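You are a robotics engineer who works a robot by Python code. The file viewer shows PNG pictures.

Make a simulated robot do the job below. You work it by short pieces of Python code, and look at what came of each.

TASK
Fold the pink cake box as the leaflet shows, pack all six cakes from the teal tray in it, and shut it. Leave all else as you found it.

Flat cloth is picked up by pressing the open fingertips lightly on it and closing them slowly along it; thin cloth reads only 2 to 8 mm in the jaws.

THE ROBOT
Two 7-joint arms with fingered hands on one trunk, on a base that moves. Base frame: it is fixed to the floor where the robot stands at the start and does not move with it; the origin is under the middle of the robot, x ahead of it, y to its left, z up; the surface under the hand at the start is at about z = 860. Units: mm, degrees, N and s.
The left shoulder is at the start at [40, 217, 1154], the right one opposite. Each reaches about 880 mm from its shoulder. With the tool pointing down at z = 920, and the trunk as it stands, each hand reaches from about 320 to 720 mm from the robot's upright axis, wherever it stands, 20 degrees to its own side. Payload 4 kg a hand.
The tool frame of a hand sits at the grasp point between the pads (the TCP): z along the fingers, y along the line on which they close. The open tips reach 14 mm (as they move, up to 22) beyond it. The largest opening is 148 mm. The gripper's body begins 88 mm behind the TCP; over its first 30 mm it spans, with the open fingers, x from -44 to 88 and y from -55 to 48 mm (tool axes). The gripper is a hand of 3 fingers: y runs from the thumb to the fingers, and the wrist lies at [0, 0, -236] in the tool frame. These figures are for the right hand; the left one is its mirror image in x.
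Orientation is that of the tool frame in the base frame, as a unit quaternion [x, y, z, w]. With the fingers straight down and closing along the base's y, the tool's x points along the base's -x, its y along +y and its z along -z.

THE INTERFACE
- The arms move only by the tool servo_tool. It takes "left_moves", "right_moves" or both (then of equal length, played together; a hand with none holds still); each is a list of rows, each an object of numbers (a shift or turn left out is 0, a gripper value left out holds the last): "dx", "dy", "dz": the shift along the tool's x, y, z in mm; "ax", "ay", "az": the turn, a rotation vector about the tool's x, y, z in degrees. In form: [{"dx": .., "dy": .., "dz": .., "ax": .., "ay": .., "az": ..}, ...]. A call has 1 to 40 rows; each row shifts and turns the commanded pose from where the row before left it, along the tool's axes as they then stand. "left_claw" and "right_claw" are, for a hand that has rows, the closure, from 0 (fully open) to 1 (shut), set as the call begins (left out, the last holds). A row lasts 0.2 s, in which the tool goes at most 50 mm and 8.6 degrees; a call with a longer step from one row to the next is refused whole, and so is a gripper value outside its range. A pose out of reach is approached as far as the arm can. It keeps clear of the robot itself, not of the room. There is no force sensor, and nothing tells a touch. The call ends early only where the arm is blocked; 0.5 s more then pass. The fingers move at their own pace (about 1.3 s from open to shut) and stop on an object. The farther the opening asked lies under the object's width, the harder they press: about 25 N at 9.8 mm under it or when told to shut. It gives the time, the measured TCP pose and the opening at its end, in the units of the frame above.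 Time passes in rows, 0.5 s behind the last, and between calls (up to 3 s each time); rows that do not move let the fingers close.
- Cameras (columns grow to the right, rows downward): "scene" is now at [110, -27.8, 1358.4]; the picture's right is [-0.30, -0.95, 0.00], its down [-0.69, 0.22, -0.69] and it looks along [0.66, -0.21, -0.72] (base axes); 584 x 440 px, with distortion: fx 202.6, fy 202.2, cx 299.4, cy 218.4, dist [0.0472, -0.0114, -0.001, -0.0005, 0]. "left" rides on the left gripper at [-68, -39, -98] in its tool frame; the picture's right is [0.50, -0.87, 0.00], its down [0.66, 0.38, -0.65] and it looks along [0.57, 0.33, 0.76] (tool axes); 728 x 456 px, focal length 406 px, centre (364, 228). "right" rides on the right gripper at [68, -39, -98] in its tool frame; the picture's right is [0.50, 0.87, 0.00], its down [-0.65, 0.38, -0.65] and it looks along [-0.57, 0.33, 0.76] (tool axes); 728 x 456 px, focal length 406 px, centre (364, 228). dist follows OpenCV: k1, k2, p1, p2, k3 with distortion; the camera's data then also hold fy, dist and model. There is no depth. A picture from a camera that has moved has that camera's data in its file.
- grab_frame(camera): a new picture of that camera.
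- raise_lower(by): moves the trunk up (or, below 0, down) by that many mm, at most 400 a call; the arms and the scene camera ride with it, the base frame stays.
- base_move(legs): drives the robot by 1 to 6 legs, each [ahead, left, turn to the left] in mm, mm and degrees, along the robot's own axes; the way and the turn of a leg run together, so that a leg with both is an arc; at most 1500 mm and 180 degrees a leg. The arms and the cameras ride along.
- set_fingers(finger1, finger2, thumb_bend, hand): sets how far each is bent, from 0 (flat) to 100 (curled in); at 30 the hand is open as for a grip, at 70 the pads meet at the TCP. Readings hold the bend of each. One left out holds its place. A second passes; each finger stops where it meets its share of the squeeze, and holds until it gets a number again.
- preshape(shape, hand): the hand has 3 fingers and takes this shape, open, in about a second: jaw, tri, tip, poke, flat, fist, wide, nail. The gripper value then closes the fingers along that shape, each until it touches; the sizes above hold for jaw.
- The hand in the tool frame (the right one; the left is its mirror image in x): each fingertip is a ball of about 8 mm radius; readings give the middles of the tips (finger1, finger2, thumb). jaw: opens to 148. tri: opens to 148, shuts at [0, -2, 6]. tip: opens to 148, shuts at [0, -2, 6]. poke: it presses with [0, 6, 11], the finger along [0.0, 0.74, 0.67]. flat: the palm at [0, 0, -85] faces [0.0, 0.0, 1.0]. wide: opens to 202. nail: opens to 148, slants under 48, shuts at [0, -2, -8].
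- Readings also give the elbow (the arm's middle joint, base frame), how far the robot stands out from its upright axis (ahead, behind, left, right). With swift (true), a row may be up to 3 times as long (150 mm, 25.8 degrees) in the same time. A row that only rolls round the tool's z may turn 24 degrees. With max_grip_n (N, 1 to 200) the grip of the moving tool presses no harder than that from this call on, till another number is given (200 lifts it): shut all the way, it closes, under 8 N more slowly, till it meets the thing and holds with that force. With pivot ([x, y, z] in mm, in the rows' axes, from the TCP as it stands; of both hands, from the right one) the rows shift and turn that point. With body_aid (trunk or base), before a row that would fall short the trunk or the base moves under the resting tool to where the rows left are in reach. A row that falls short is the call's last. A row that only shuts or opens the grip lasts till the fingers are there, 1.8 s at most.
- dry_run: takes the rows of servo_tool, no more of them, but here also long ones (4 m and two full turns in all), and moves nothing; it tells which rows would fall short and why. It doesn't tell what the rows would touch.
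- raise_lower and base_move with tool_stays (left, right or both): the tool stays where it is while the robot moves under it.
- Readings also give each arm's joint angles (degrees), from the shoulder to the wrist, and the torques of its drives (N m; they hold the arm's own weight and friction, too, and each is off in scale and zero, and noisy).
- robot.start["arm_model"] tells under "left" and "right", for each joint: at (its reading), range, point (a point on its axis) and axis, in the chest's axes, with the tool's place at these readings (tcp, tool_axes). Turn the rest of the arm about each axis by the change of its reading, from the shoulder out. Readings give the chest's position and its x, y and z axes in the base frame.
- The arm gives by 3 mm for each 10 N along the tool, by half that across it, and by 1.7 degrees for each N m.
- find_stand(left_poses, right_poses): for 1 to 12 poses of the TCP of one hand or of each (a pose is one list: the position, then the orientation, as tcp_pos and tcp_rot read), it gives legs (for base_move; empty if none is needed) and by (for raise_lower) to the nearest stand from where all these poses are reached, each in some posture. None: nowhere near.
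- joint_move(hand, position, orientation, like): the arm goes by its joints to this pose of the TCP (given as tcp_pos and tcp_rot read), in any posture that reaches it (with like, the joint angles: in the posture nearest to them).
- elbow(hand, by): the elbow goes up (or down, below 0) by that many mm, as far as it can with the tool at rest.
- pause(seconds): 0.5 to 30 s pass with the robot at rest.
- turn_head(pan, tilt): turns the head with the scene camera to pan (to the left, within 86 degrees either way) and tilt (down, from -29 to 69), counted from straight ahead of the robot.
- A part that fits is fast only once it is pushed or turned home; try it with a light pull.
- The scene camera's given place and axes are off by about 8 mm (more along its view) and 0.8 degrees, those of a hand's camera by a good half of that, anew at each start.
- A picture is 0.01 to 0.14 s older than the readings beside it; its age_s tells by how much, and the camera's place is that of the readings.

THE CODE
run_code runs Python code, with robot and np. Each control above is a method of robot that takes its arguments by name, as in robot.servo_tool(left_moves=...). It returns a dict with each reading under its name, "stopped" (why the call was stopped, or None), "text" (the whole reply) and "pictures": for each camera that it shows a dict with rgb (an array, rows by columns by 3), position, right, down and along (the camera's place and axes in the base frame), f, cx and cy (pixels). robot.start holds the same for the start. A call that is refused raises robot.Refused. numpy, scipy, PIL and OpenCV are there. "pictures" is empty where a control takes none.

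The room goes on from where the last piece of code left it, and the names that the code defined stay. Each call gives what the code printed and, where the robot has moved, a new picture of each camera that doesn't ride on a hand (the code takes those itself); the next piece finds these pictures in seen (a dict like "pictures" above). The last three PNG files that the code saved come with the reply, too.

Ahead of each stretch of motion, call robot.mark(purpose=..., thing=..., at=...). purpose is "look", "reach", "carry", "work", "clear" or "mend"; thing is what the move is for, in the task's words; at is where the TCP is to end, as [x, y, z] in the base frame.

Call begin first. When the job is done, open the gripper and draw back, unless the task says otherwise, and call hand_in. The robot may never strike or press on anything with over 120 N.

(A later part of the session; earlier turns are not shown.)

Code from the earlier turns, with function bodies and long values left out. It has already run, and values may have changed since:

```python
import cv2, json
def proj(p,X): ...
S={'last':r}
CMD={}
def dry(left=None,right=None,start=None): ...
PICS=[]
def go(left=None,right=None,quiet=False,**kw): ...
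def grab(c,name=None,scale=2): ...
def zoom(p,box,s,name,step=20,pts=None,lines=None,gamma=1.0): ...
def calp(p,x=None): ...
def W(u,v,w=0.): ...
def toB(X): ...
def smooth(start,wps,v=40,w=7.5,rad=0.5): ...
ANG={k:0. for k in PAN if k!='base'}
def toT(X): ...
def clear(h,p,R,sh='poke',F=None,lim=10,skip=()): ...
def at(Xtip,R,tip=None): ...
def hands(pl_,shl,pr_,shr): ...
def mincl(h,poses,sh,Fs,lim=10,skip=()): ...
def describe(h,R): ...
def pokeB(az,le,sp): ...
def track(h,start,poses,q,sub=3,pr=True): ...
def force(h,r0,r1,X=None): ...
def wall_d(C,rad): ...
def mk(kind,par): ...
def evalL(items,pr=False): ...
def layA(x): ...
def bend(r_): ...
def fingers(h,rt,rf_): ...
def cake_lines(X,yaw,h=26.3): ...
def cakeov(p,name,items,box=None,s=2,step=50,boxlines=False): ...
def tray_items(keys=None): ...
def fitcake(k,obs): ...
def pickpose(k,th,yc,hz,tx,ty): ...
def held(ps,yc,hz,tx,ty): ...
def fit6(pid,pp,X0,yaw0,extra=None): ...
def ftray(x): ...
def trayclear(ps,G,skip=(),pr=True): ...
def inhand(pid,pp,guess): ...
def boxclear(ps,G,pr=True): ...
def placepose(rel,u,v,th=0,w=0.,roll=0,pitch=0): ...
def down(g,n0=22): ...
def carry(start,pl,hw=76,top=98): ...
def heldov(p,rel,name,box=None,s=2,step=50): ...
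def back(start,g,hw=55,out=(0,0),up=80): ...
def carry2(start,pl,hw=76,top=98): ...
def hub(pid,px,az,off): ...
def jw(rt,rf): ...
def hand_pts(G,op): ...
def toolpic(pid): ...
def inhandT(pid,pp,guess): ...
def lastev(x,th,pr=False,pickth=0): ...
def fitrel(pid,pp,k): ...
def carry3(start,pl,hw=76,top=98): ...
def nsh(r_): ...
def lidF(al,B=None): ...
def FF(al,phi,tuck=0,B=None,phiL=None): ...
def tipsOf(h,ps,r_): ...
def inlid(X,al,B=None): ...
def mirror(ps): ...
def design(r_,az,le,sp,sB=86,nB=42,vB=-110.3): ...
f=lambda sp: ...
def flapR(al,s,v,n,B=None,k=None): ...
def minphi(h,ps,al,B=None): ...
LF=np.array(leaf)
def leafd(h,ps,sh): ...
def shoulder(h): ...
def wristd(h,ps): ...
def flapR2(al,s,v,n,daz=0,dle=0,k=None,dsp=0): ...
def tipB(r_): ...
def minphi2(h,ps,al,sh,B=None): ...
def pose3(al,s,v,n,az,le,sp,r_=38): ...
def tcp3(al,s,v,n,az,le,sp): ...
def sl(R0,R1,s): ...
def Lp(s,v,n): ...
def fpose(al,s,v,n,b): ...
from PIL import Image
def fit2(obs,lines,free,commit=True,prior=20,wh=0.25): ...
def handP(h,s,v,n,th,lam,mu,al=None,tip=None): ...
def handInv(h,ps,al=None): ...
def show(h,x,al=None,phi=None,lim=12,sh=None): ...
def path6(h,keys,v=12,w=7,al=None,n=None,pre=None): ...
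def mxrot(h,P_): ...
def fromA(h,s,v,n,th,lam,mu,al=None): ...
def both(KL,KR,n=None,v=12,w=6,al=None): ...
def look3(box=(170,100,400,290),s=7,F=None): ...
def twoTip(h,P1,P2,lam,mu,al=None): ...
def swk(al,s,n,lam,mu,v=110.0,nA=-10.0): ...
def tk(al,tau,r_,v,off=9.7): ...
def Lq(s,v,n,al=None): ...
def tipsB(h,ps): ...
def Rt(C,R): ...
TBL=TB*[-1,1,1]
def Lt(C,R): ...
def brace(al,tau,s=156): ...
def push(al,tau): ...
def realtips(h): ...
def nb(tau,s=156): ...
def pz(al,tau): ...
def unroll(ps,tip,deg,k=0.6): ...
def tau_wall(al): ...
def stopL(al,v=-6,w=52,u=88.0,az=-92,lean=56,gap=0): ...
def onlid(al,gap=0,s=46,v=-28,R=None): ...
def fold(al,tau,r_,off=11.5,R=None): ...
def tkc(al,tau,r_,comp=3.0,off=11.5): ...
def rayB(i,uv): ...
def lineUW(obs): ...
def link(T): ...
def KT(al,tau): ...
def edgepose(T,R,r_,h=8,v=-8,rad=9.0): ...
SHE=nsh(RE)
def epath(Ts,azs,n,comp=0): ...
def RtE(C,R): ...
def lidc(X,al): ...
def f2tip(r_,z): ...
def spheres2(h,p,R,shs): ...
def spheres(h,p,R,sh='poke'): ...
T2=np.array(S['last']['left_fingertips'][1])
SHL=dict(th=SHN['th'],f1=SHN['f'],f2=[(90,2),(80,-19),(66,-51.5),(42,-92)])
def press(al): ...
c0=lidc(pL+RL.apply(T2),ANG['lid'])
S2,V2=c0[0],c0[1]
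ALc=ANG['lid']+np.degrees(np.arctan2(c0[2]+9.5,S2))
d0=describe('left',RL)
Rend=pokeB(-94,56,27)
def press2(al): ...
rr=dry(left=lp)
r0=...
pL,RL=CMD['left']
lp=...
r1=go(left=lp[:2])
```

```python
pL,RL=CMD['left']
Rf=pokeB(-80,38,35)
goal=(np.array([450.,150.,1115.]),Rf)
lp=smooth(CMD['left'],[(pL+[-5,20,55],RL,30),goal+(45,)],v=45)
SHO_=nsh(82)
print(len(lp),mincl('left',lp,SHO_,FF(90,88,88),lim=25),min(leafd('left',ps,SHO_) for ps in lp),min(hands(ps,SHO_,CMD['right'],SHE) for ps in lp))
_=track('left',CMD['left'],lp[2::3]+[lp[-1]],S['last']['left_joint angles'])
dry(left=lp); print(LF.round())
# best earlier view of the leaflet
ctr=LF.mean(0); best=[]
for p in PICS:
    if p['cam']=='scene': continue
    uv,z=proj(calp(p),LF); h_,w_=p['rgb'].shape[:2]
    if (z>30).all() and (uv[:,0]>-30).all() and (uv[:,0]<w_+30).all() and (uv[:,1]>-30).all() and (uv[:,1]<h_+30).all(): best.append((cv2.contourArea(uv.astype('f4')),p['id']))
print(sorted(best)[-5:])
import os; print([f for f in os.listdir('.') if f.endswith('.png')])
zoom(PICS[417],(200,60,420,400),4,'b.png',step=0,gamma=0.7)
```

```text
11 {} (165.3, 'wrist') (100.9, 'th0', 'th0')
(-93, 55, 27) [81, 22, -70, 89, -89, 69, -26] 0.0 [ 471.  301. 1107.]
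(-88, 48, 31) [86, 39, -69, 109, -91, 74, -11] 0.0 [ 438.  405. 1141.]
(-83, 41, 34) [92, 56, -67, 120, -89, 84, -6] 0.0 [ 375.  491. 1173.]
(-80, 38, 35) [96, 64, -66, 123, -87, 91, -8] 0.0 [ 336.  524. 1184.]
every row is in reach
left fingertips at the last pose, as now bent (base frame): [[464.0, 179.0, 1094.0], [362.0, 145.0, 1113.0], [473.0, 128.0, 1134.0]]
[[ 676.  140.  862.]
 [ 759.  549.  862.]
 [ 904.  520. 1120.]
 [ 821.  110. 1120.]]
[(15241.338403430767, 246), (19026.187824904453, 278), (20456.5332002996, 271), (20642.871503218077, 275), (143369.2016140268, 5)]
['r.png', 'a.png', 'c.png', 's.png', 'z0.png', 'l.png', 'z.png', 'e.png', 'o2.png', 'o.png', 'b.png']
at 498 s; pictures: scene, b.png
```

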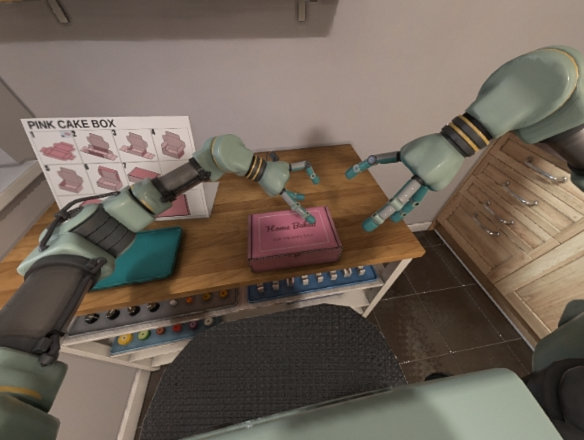

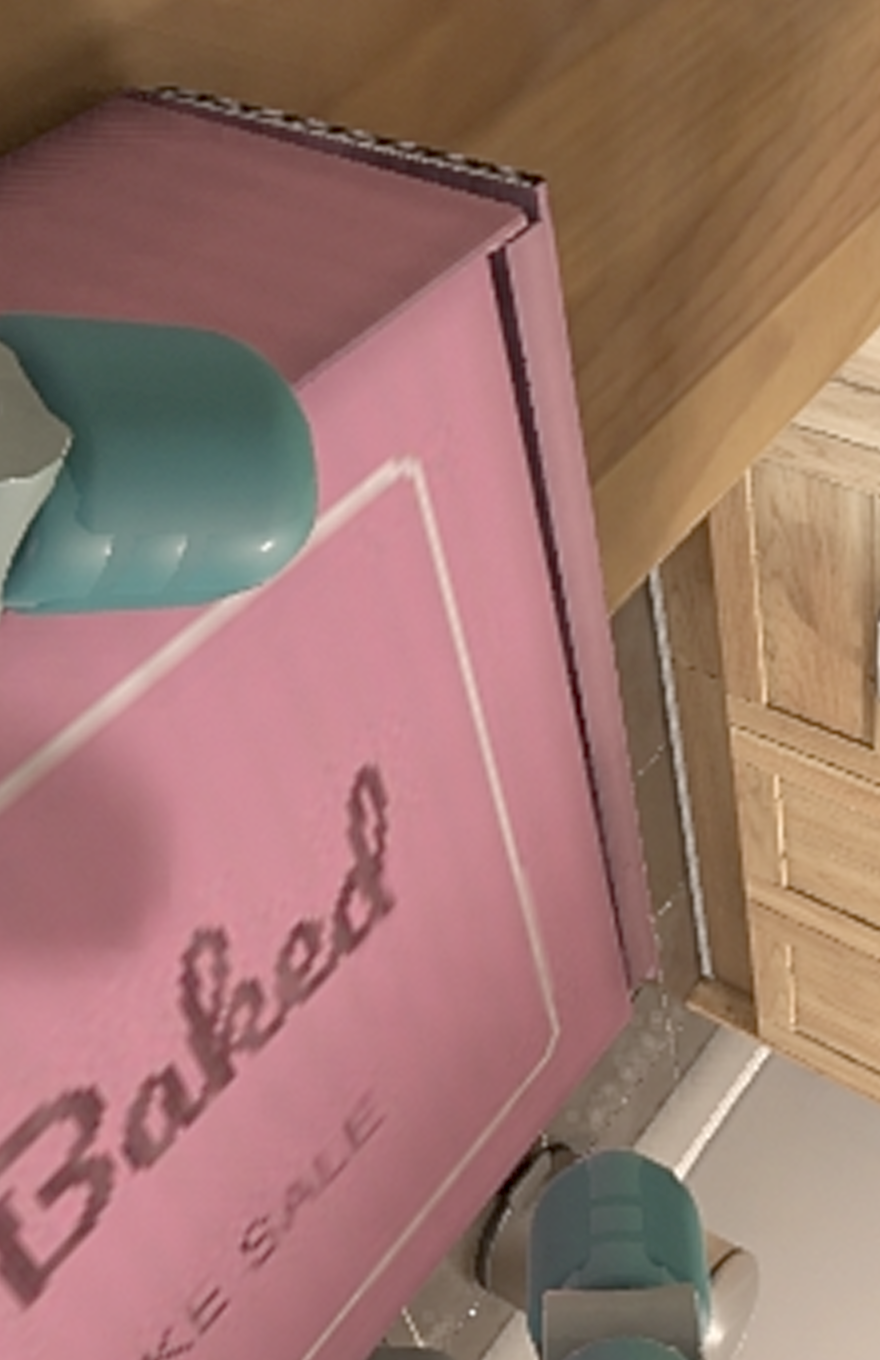

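```python
robot.mark(purpose='clear',thing='pink cake box',at=[float(x) for x in lp[-1][0]])
r=go(left=lp,right=[CMD['right']]*len(lp),left_claw=0,right_claw=0)
ps=grab('scene'); pl=grab('left'); pr=grab('right')
zoom(ps,(0,90,440,360),4,'a.png',step=0,gamma=0.7)
zoom(pl,(0,0,728,456),2,'b.png',step=0,gamma=0.7)
zoom(PICS[5],(0,0,728,456),2,'c.png',step=0,gamma=0.8)
```

```text
left [ 449.5  150.5 1113.9] err [-0.5  0.5 -1.1] [ 0.2 -0.1 -0.1] w 146.3 bend [30.0, 30.0, 31.0] q [96, 64, -65, 124, -87, 91, -8]
right [ 389.  -235.6 1085.3] err [-0.1  1.9 -1.3] [0.  0.  0.1] w 148.1 bend [30.0, 30.0, 30.0] q [80, 68, -49, 125, -94, 102, 6]
pic scene 419
pic left 420
pic right 421
at 501 s; pictures: scene, a.png, b.png, c.png
```

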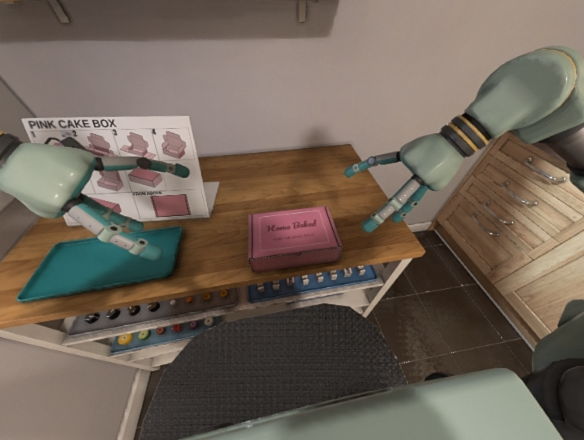

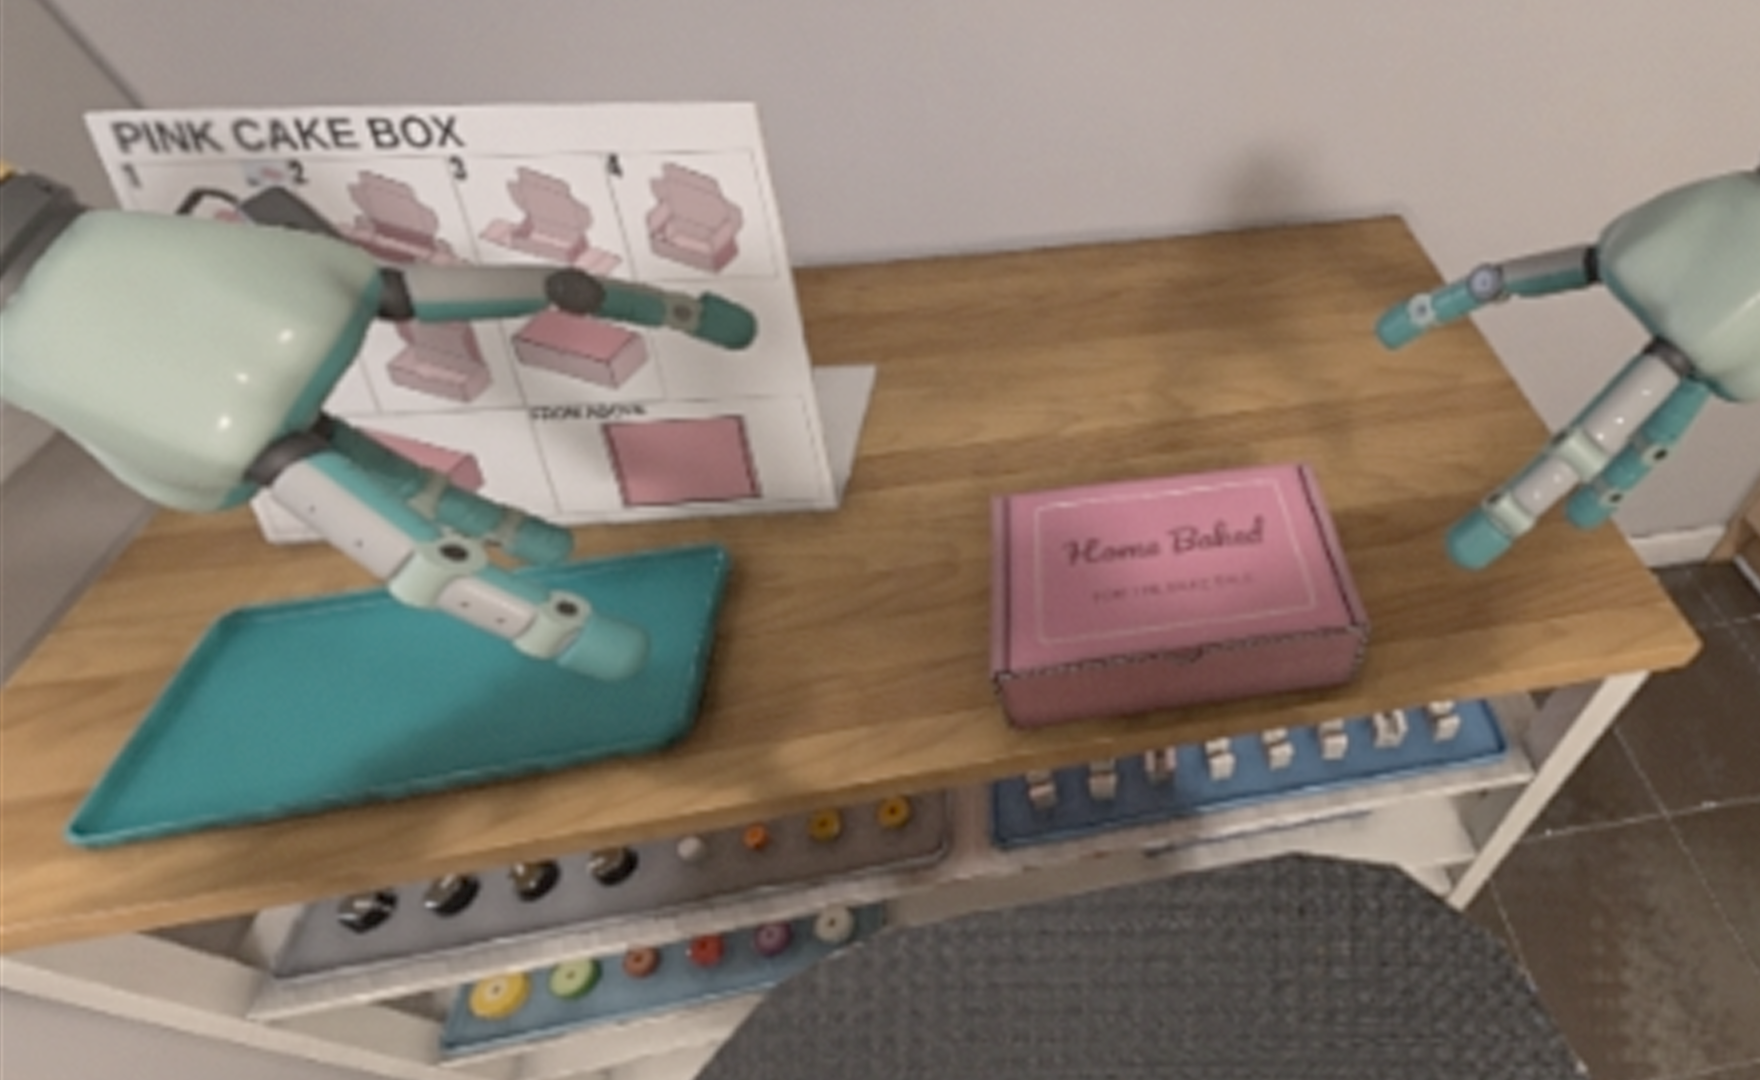

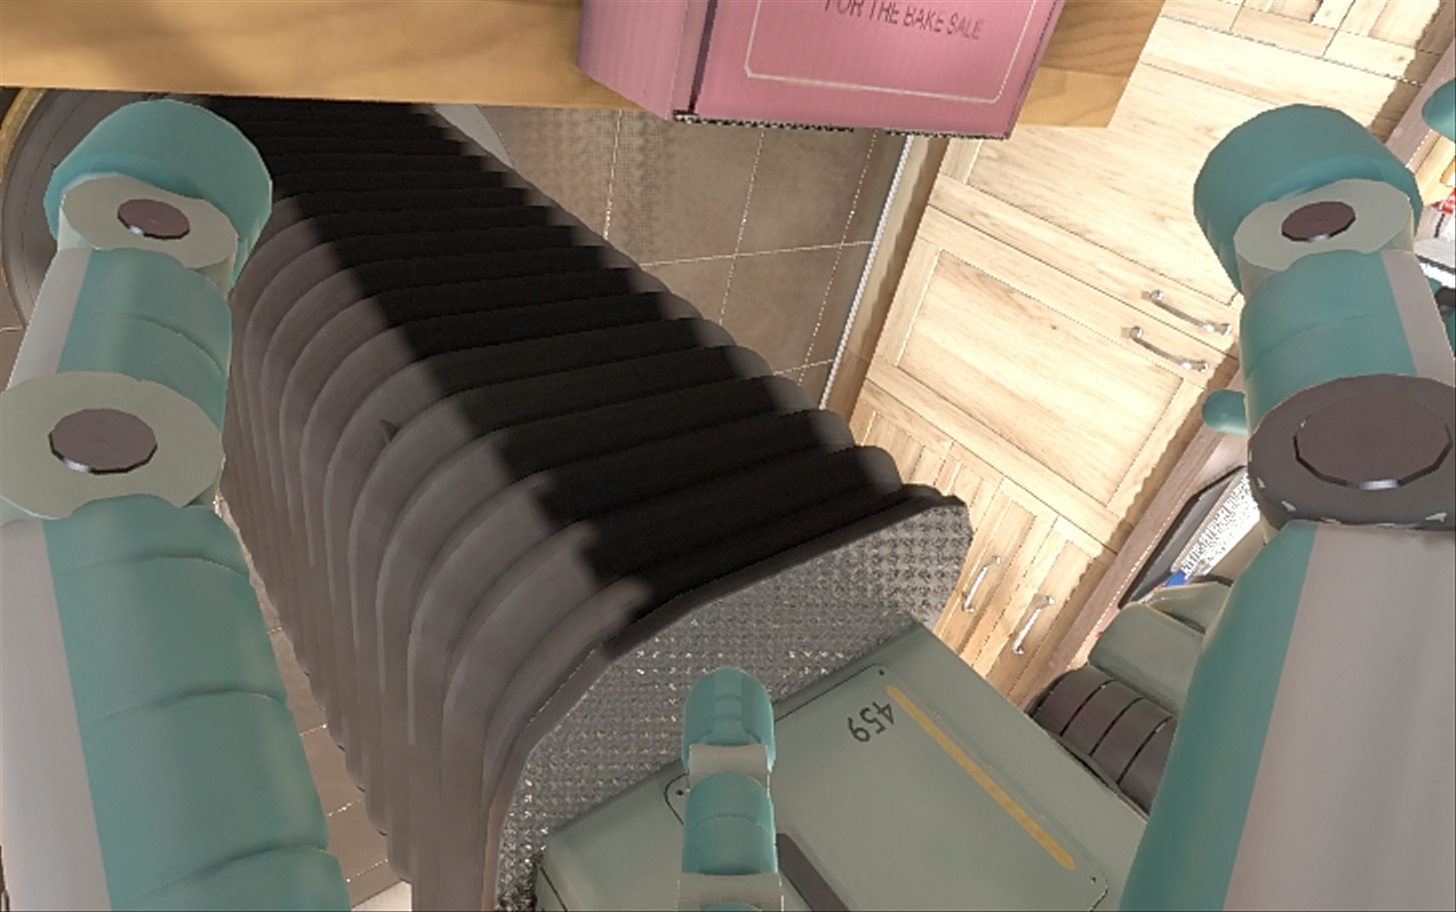

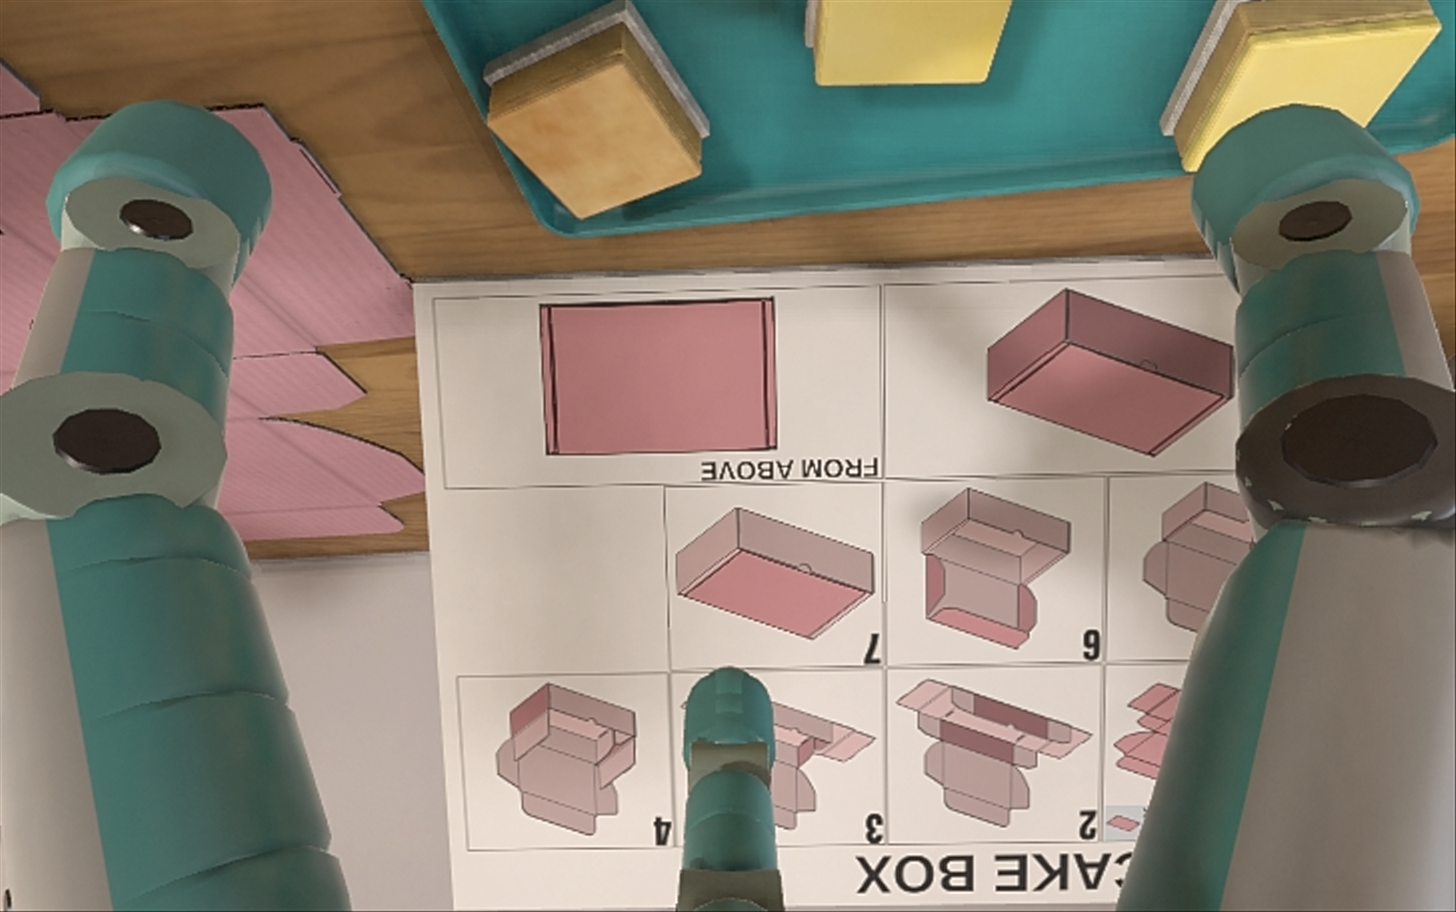

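```python
r=robot.pause(seconds=4); S['last']=r
ps2=grab('scene'); pl2=grab('left'); pr2=grab('right')
i1=zoom(pl,(280,0,550,80),5,None,step=0,gamma=0.7); i2=zoom(pl2,(280,0,550,80),5,None,step=0,gamma=0.7)
Image.fromarray(np.vstack([i1,i2])).save('b.png')
p0=dict(robot.start['pictures']['scene']); p0['cam']='scene'
def ortho(p,z=863):
    xs=np.linspace(950,330,621); ys=np.linspace(620,-480,1101); X=np.stack(list(np.meshgrid(xs,ys,indexing='ij'))+[np.full((621,1101),z)],-1)
    uv,zz=proj(calp(p),X.reshape(-1,3)); uv=uv.reshape(621,1101,2).astype('f4')
    im=cv2.remap(p['rgb'],uv[...,0],uv[...,1],cv2.INTER_CUBIC); im=(255*(im/255.)**0.7).astype('u1')
    for x in range(0,1101,100): cv2.line(im,(x,0),(x,620),(255,255,0),1)
    for y in range(0,621,100): cv2.line(im,(0,y),(1100,y),(255,255,0),1)
    return im
Image.fromarray(np.vstack([ortho(p0),ortho(ps2)])).save('a.png')
print([toT(W(u,v,0)).round() for u,v in ((-79,115),(-79,-115))])
```

```text
pic scene 422
pic left 423
pic right 424
[array([-202.,  125.,    0.]), array([-206., -105.,    0.])]
at 505 s; pictures: scene, b.png, a.png
```

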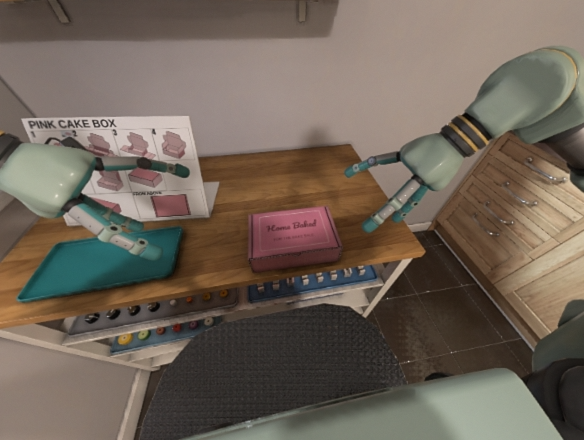

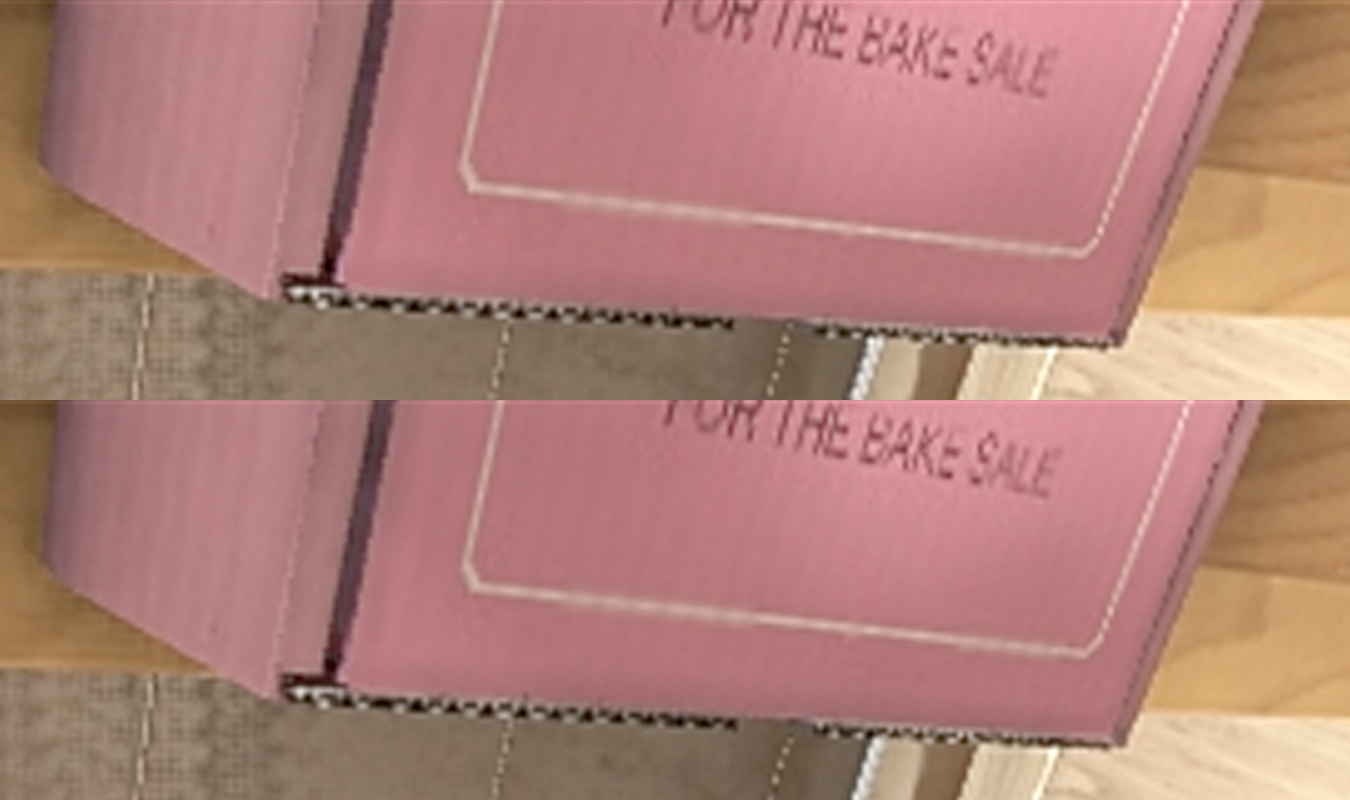

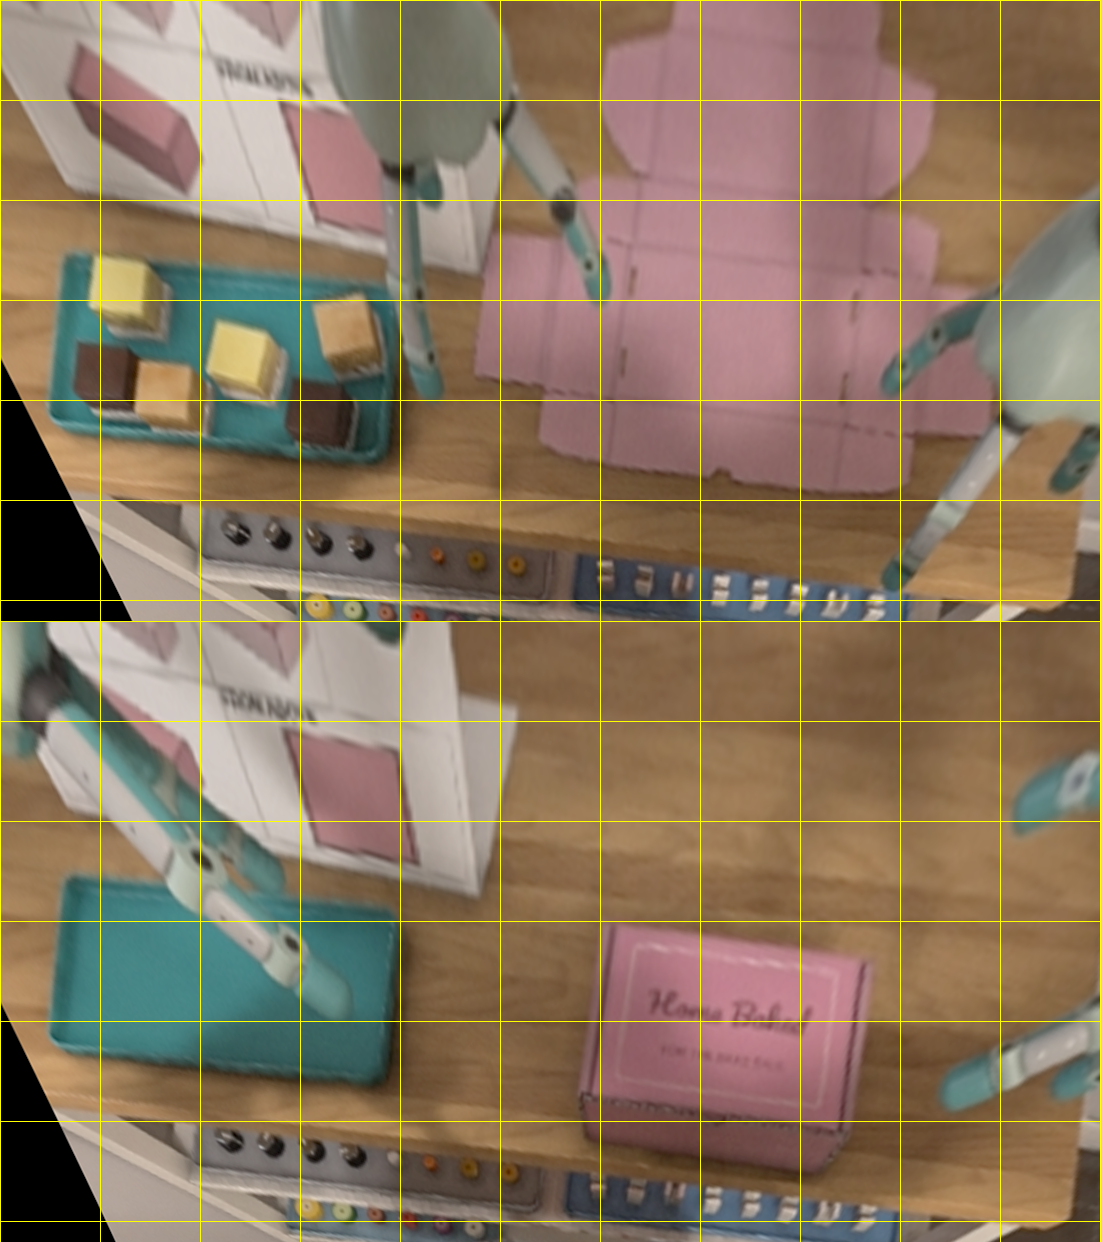

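Request:
hand_in()

```text
Handed in.
```

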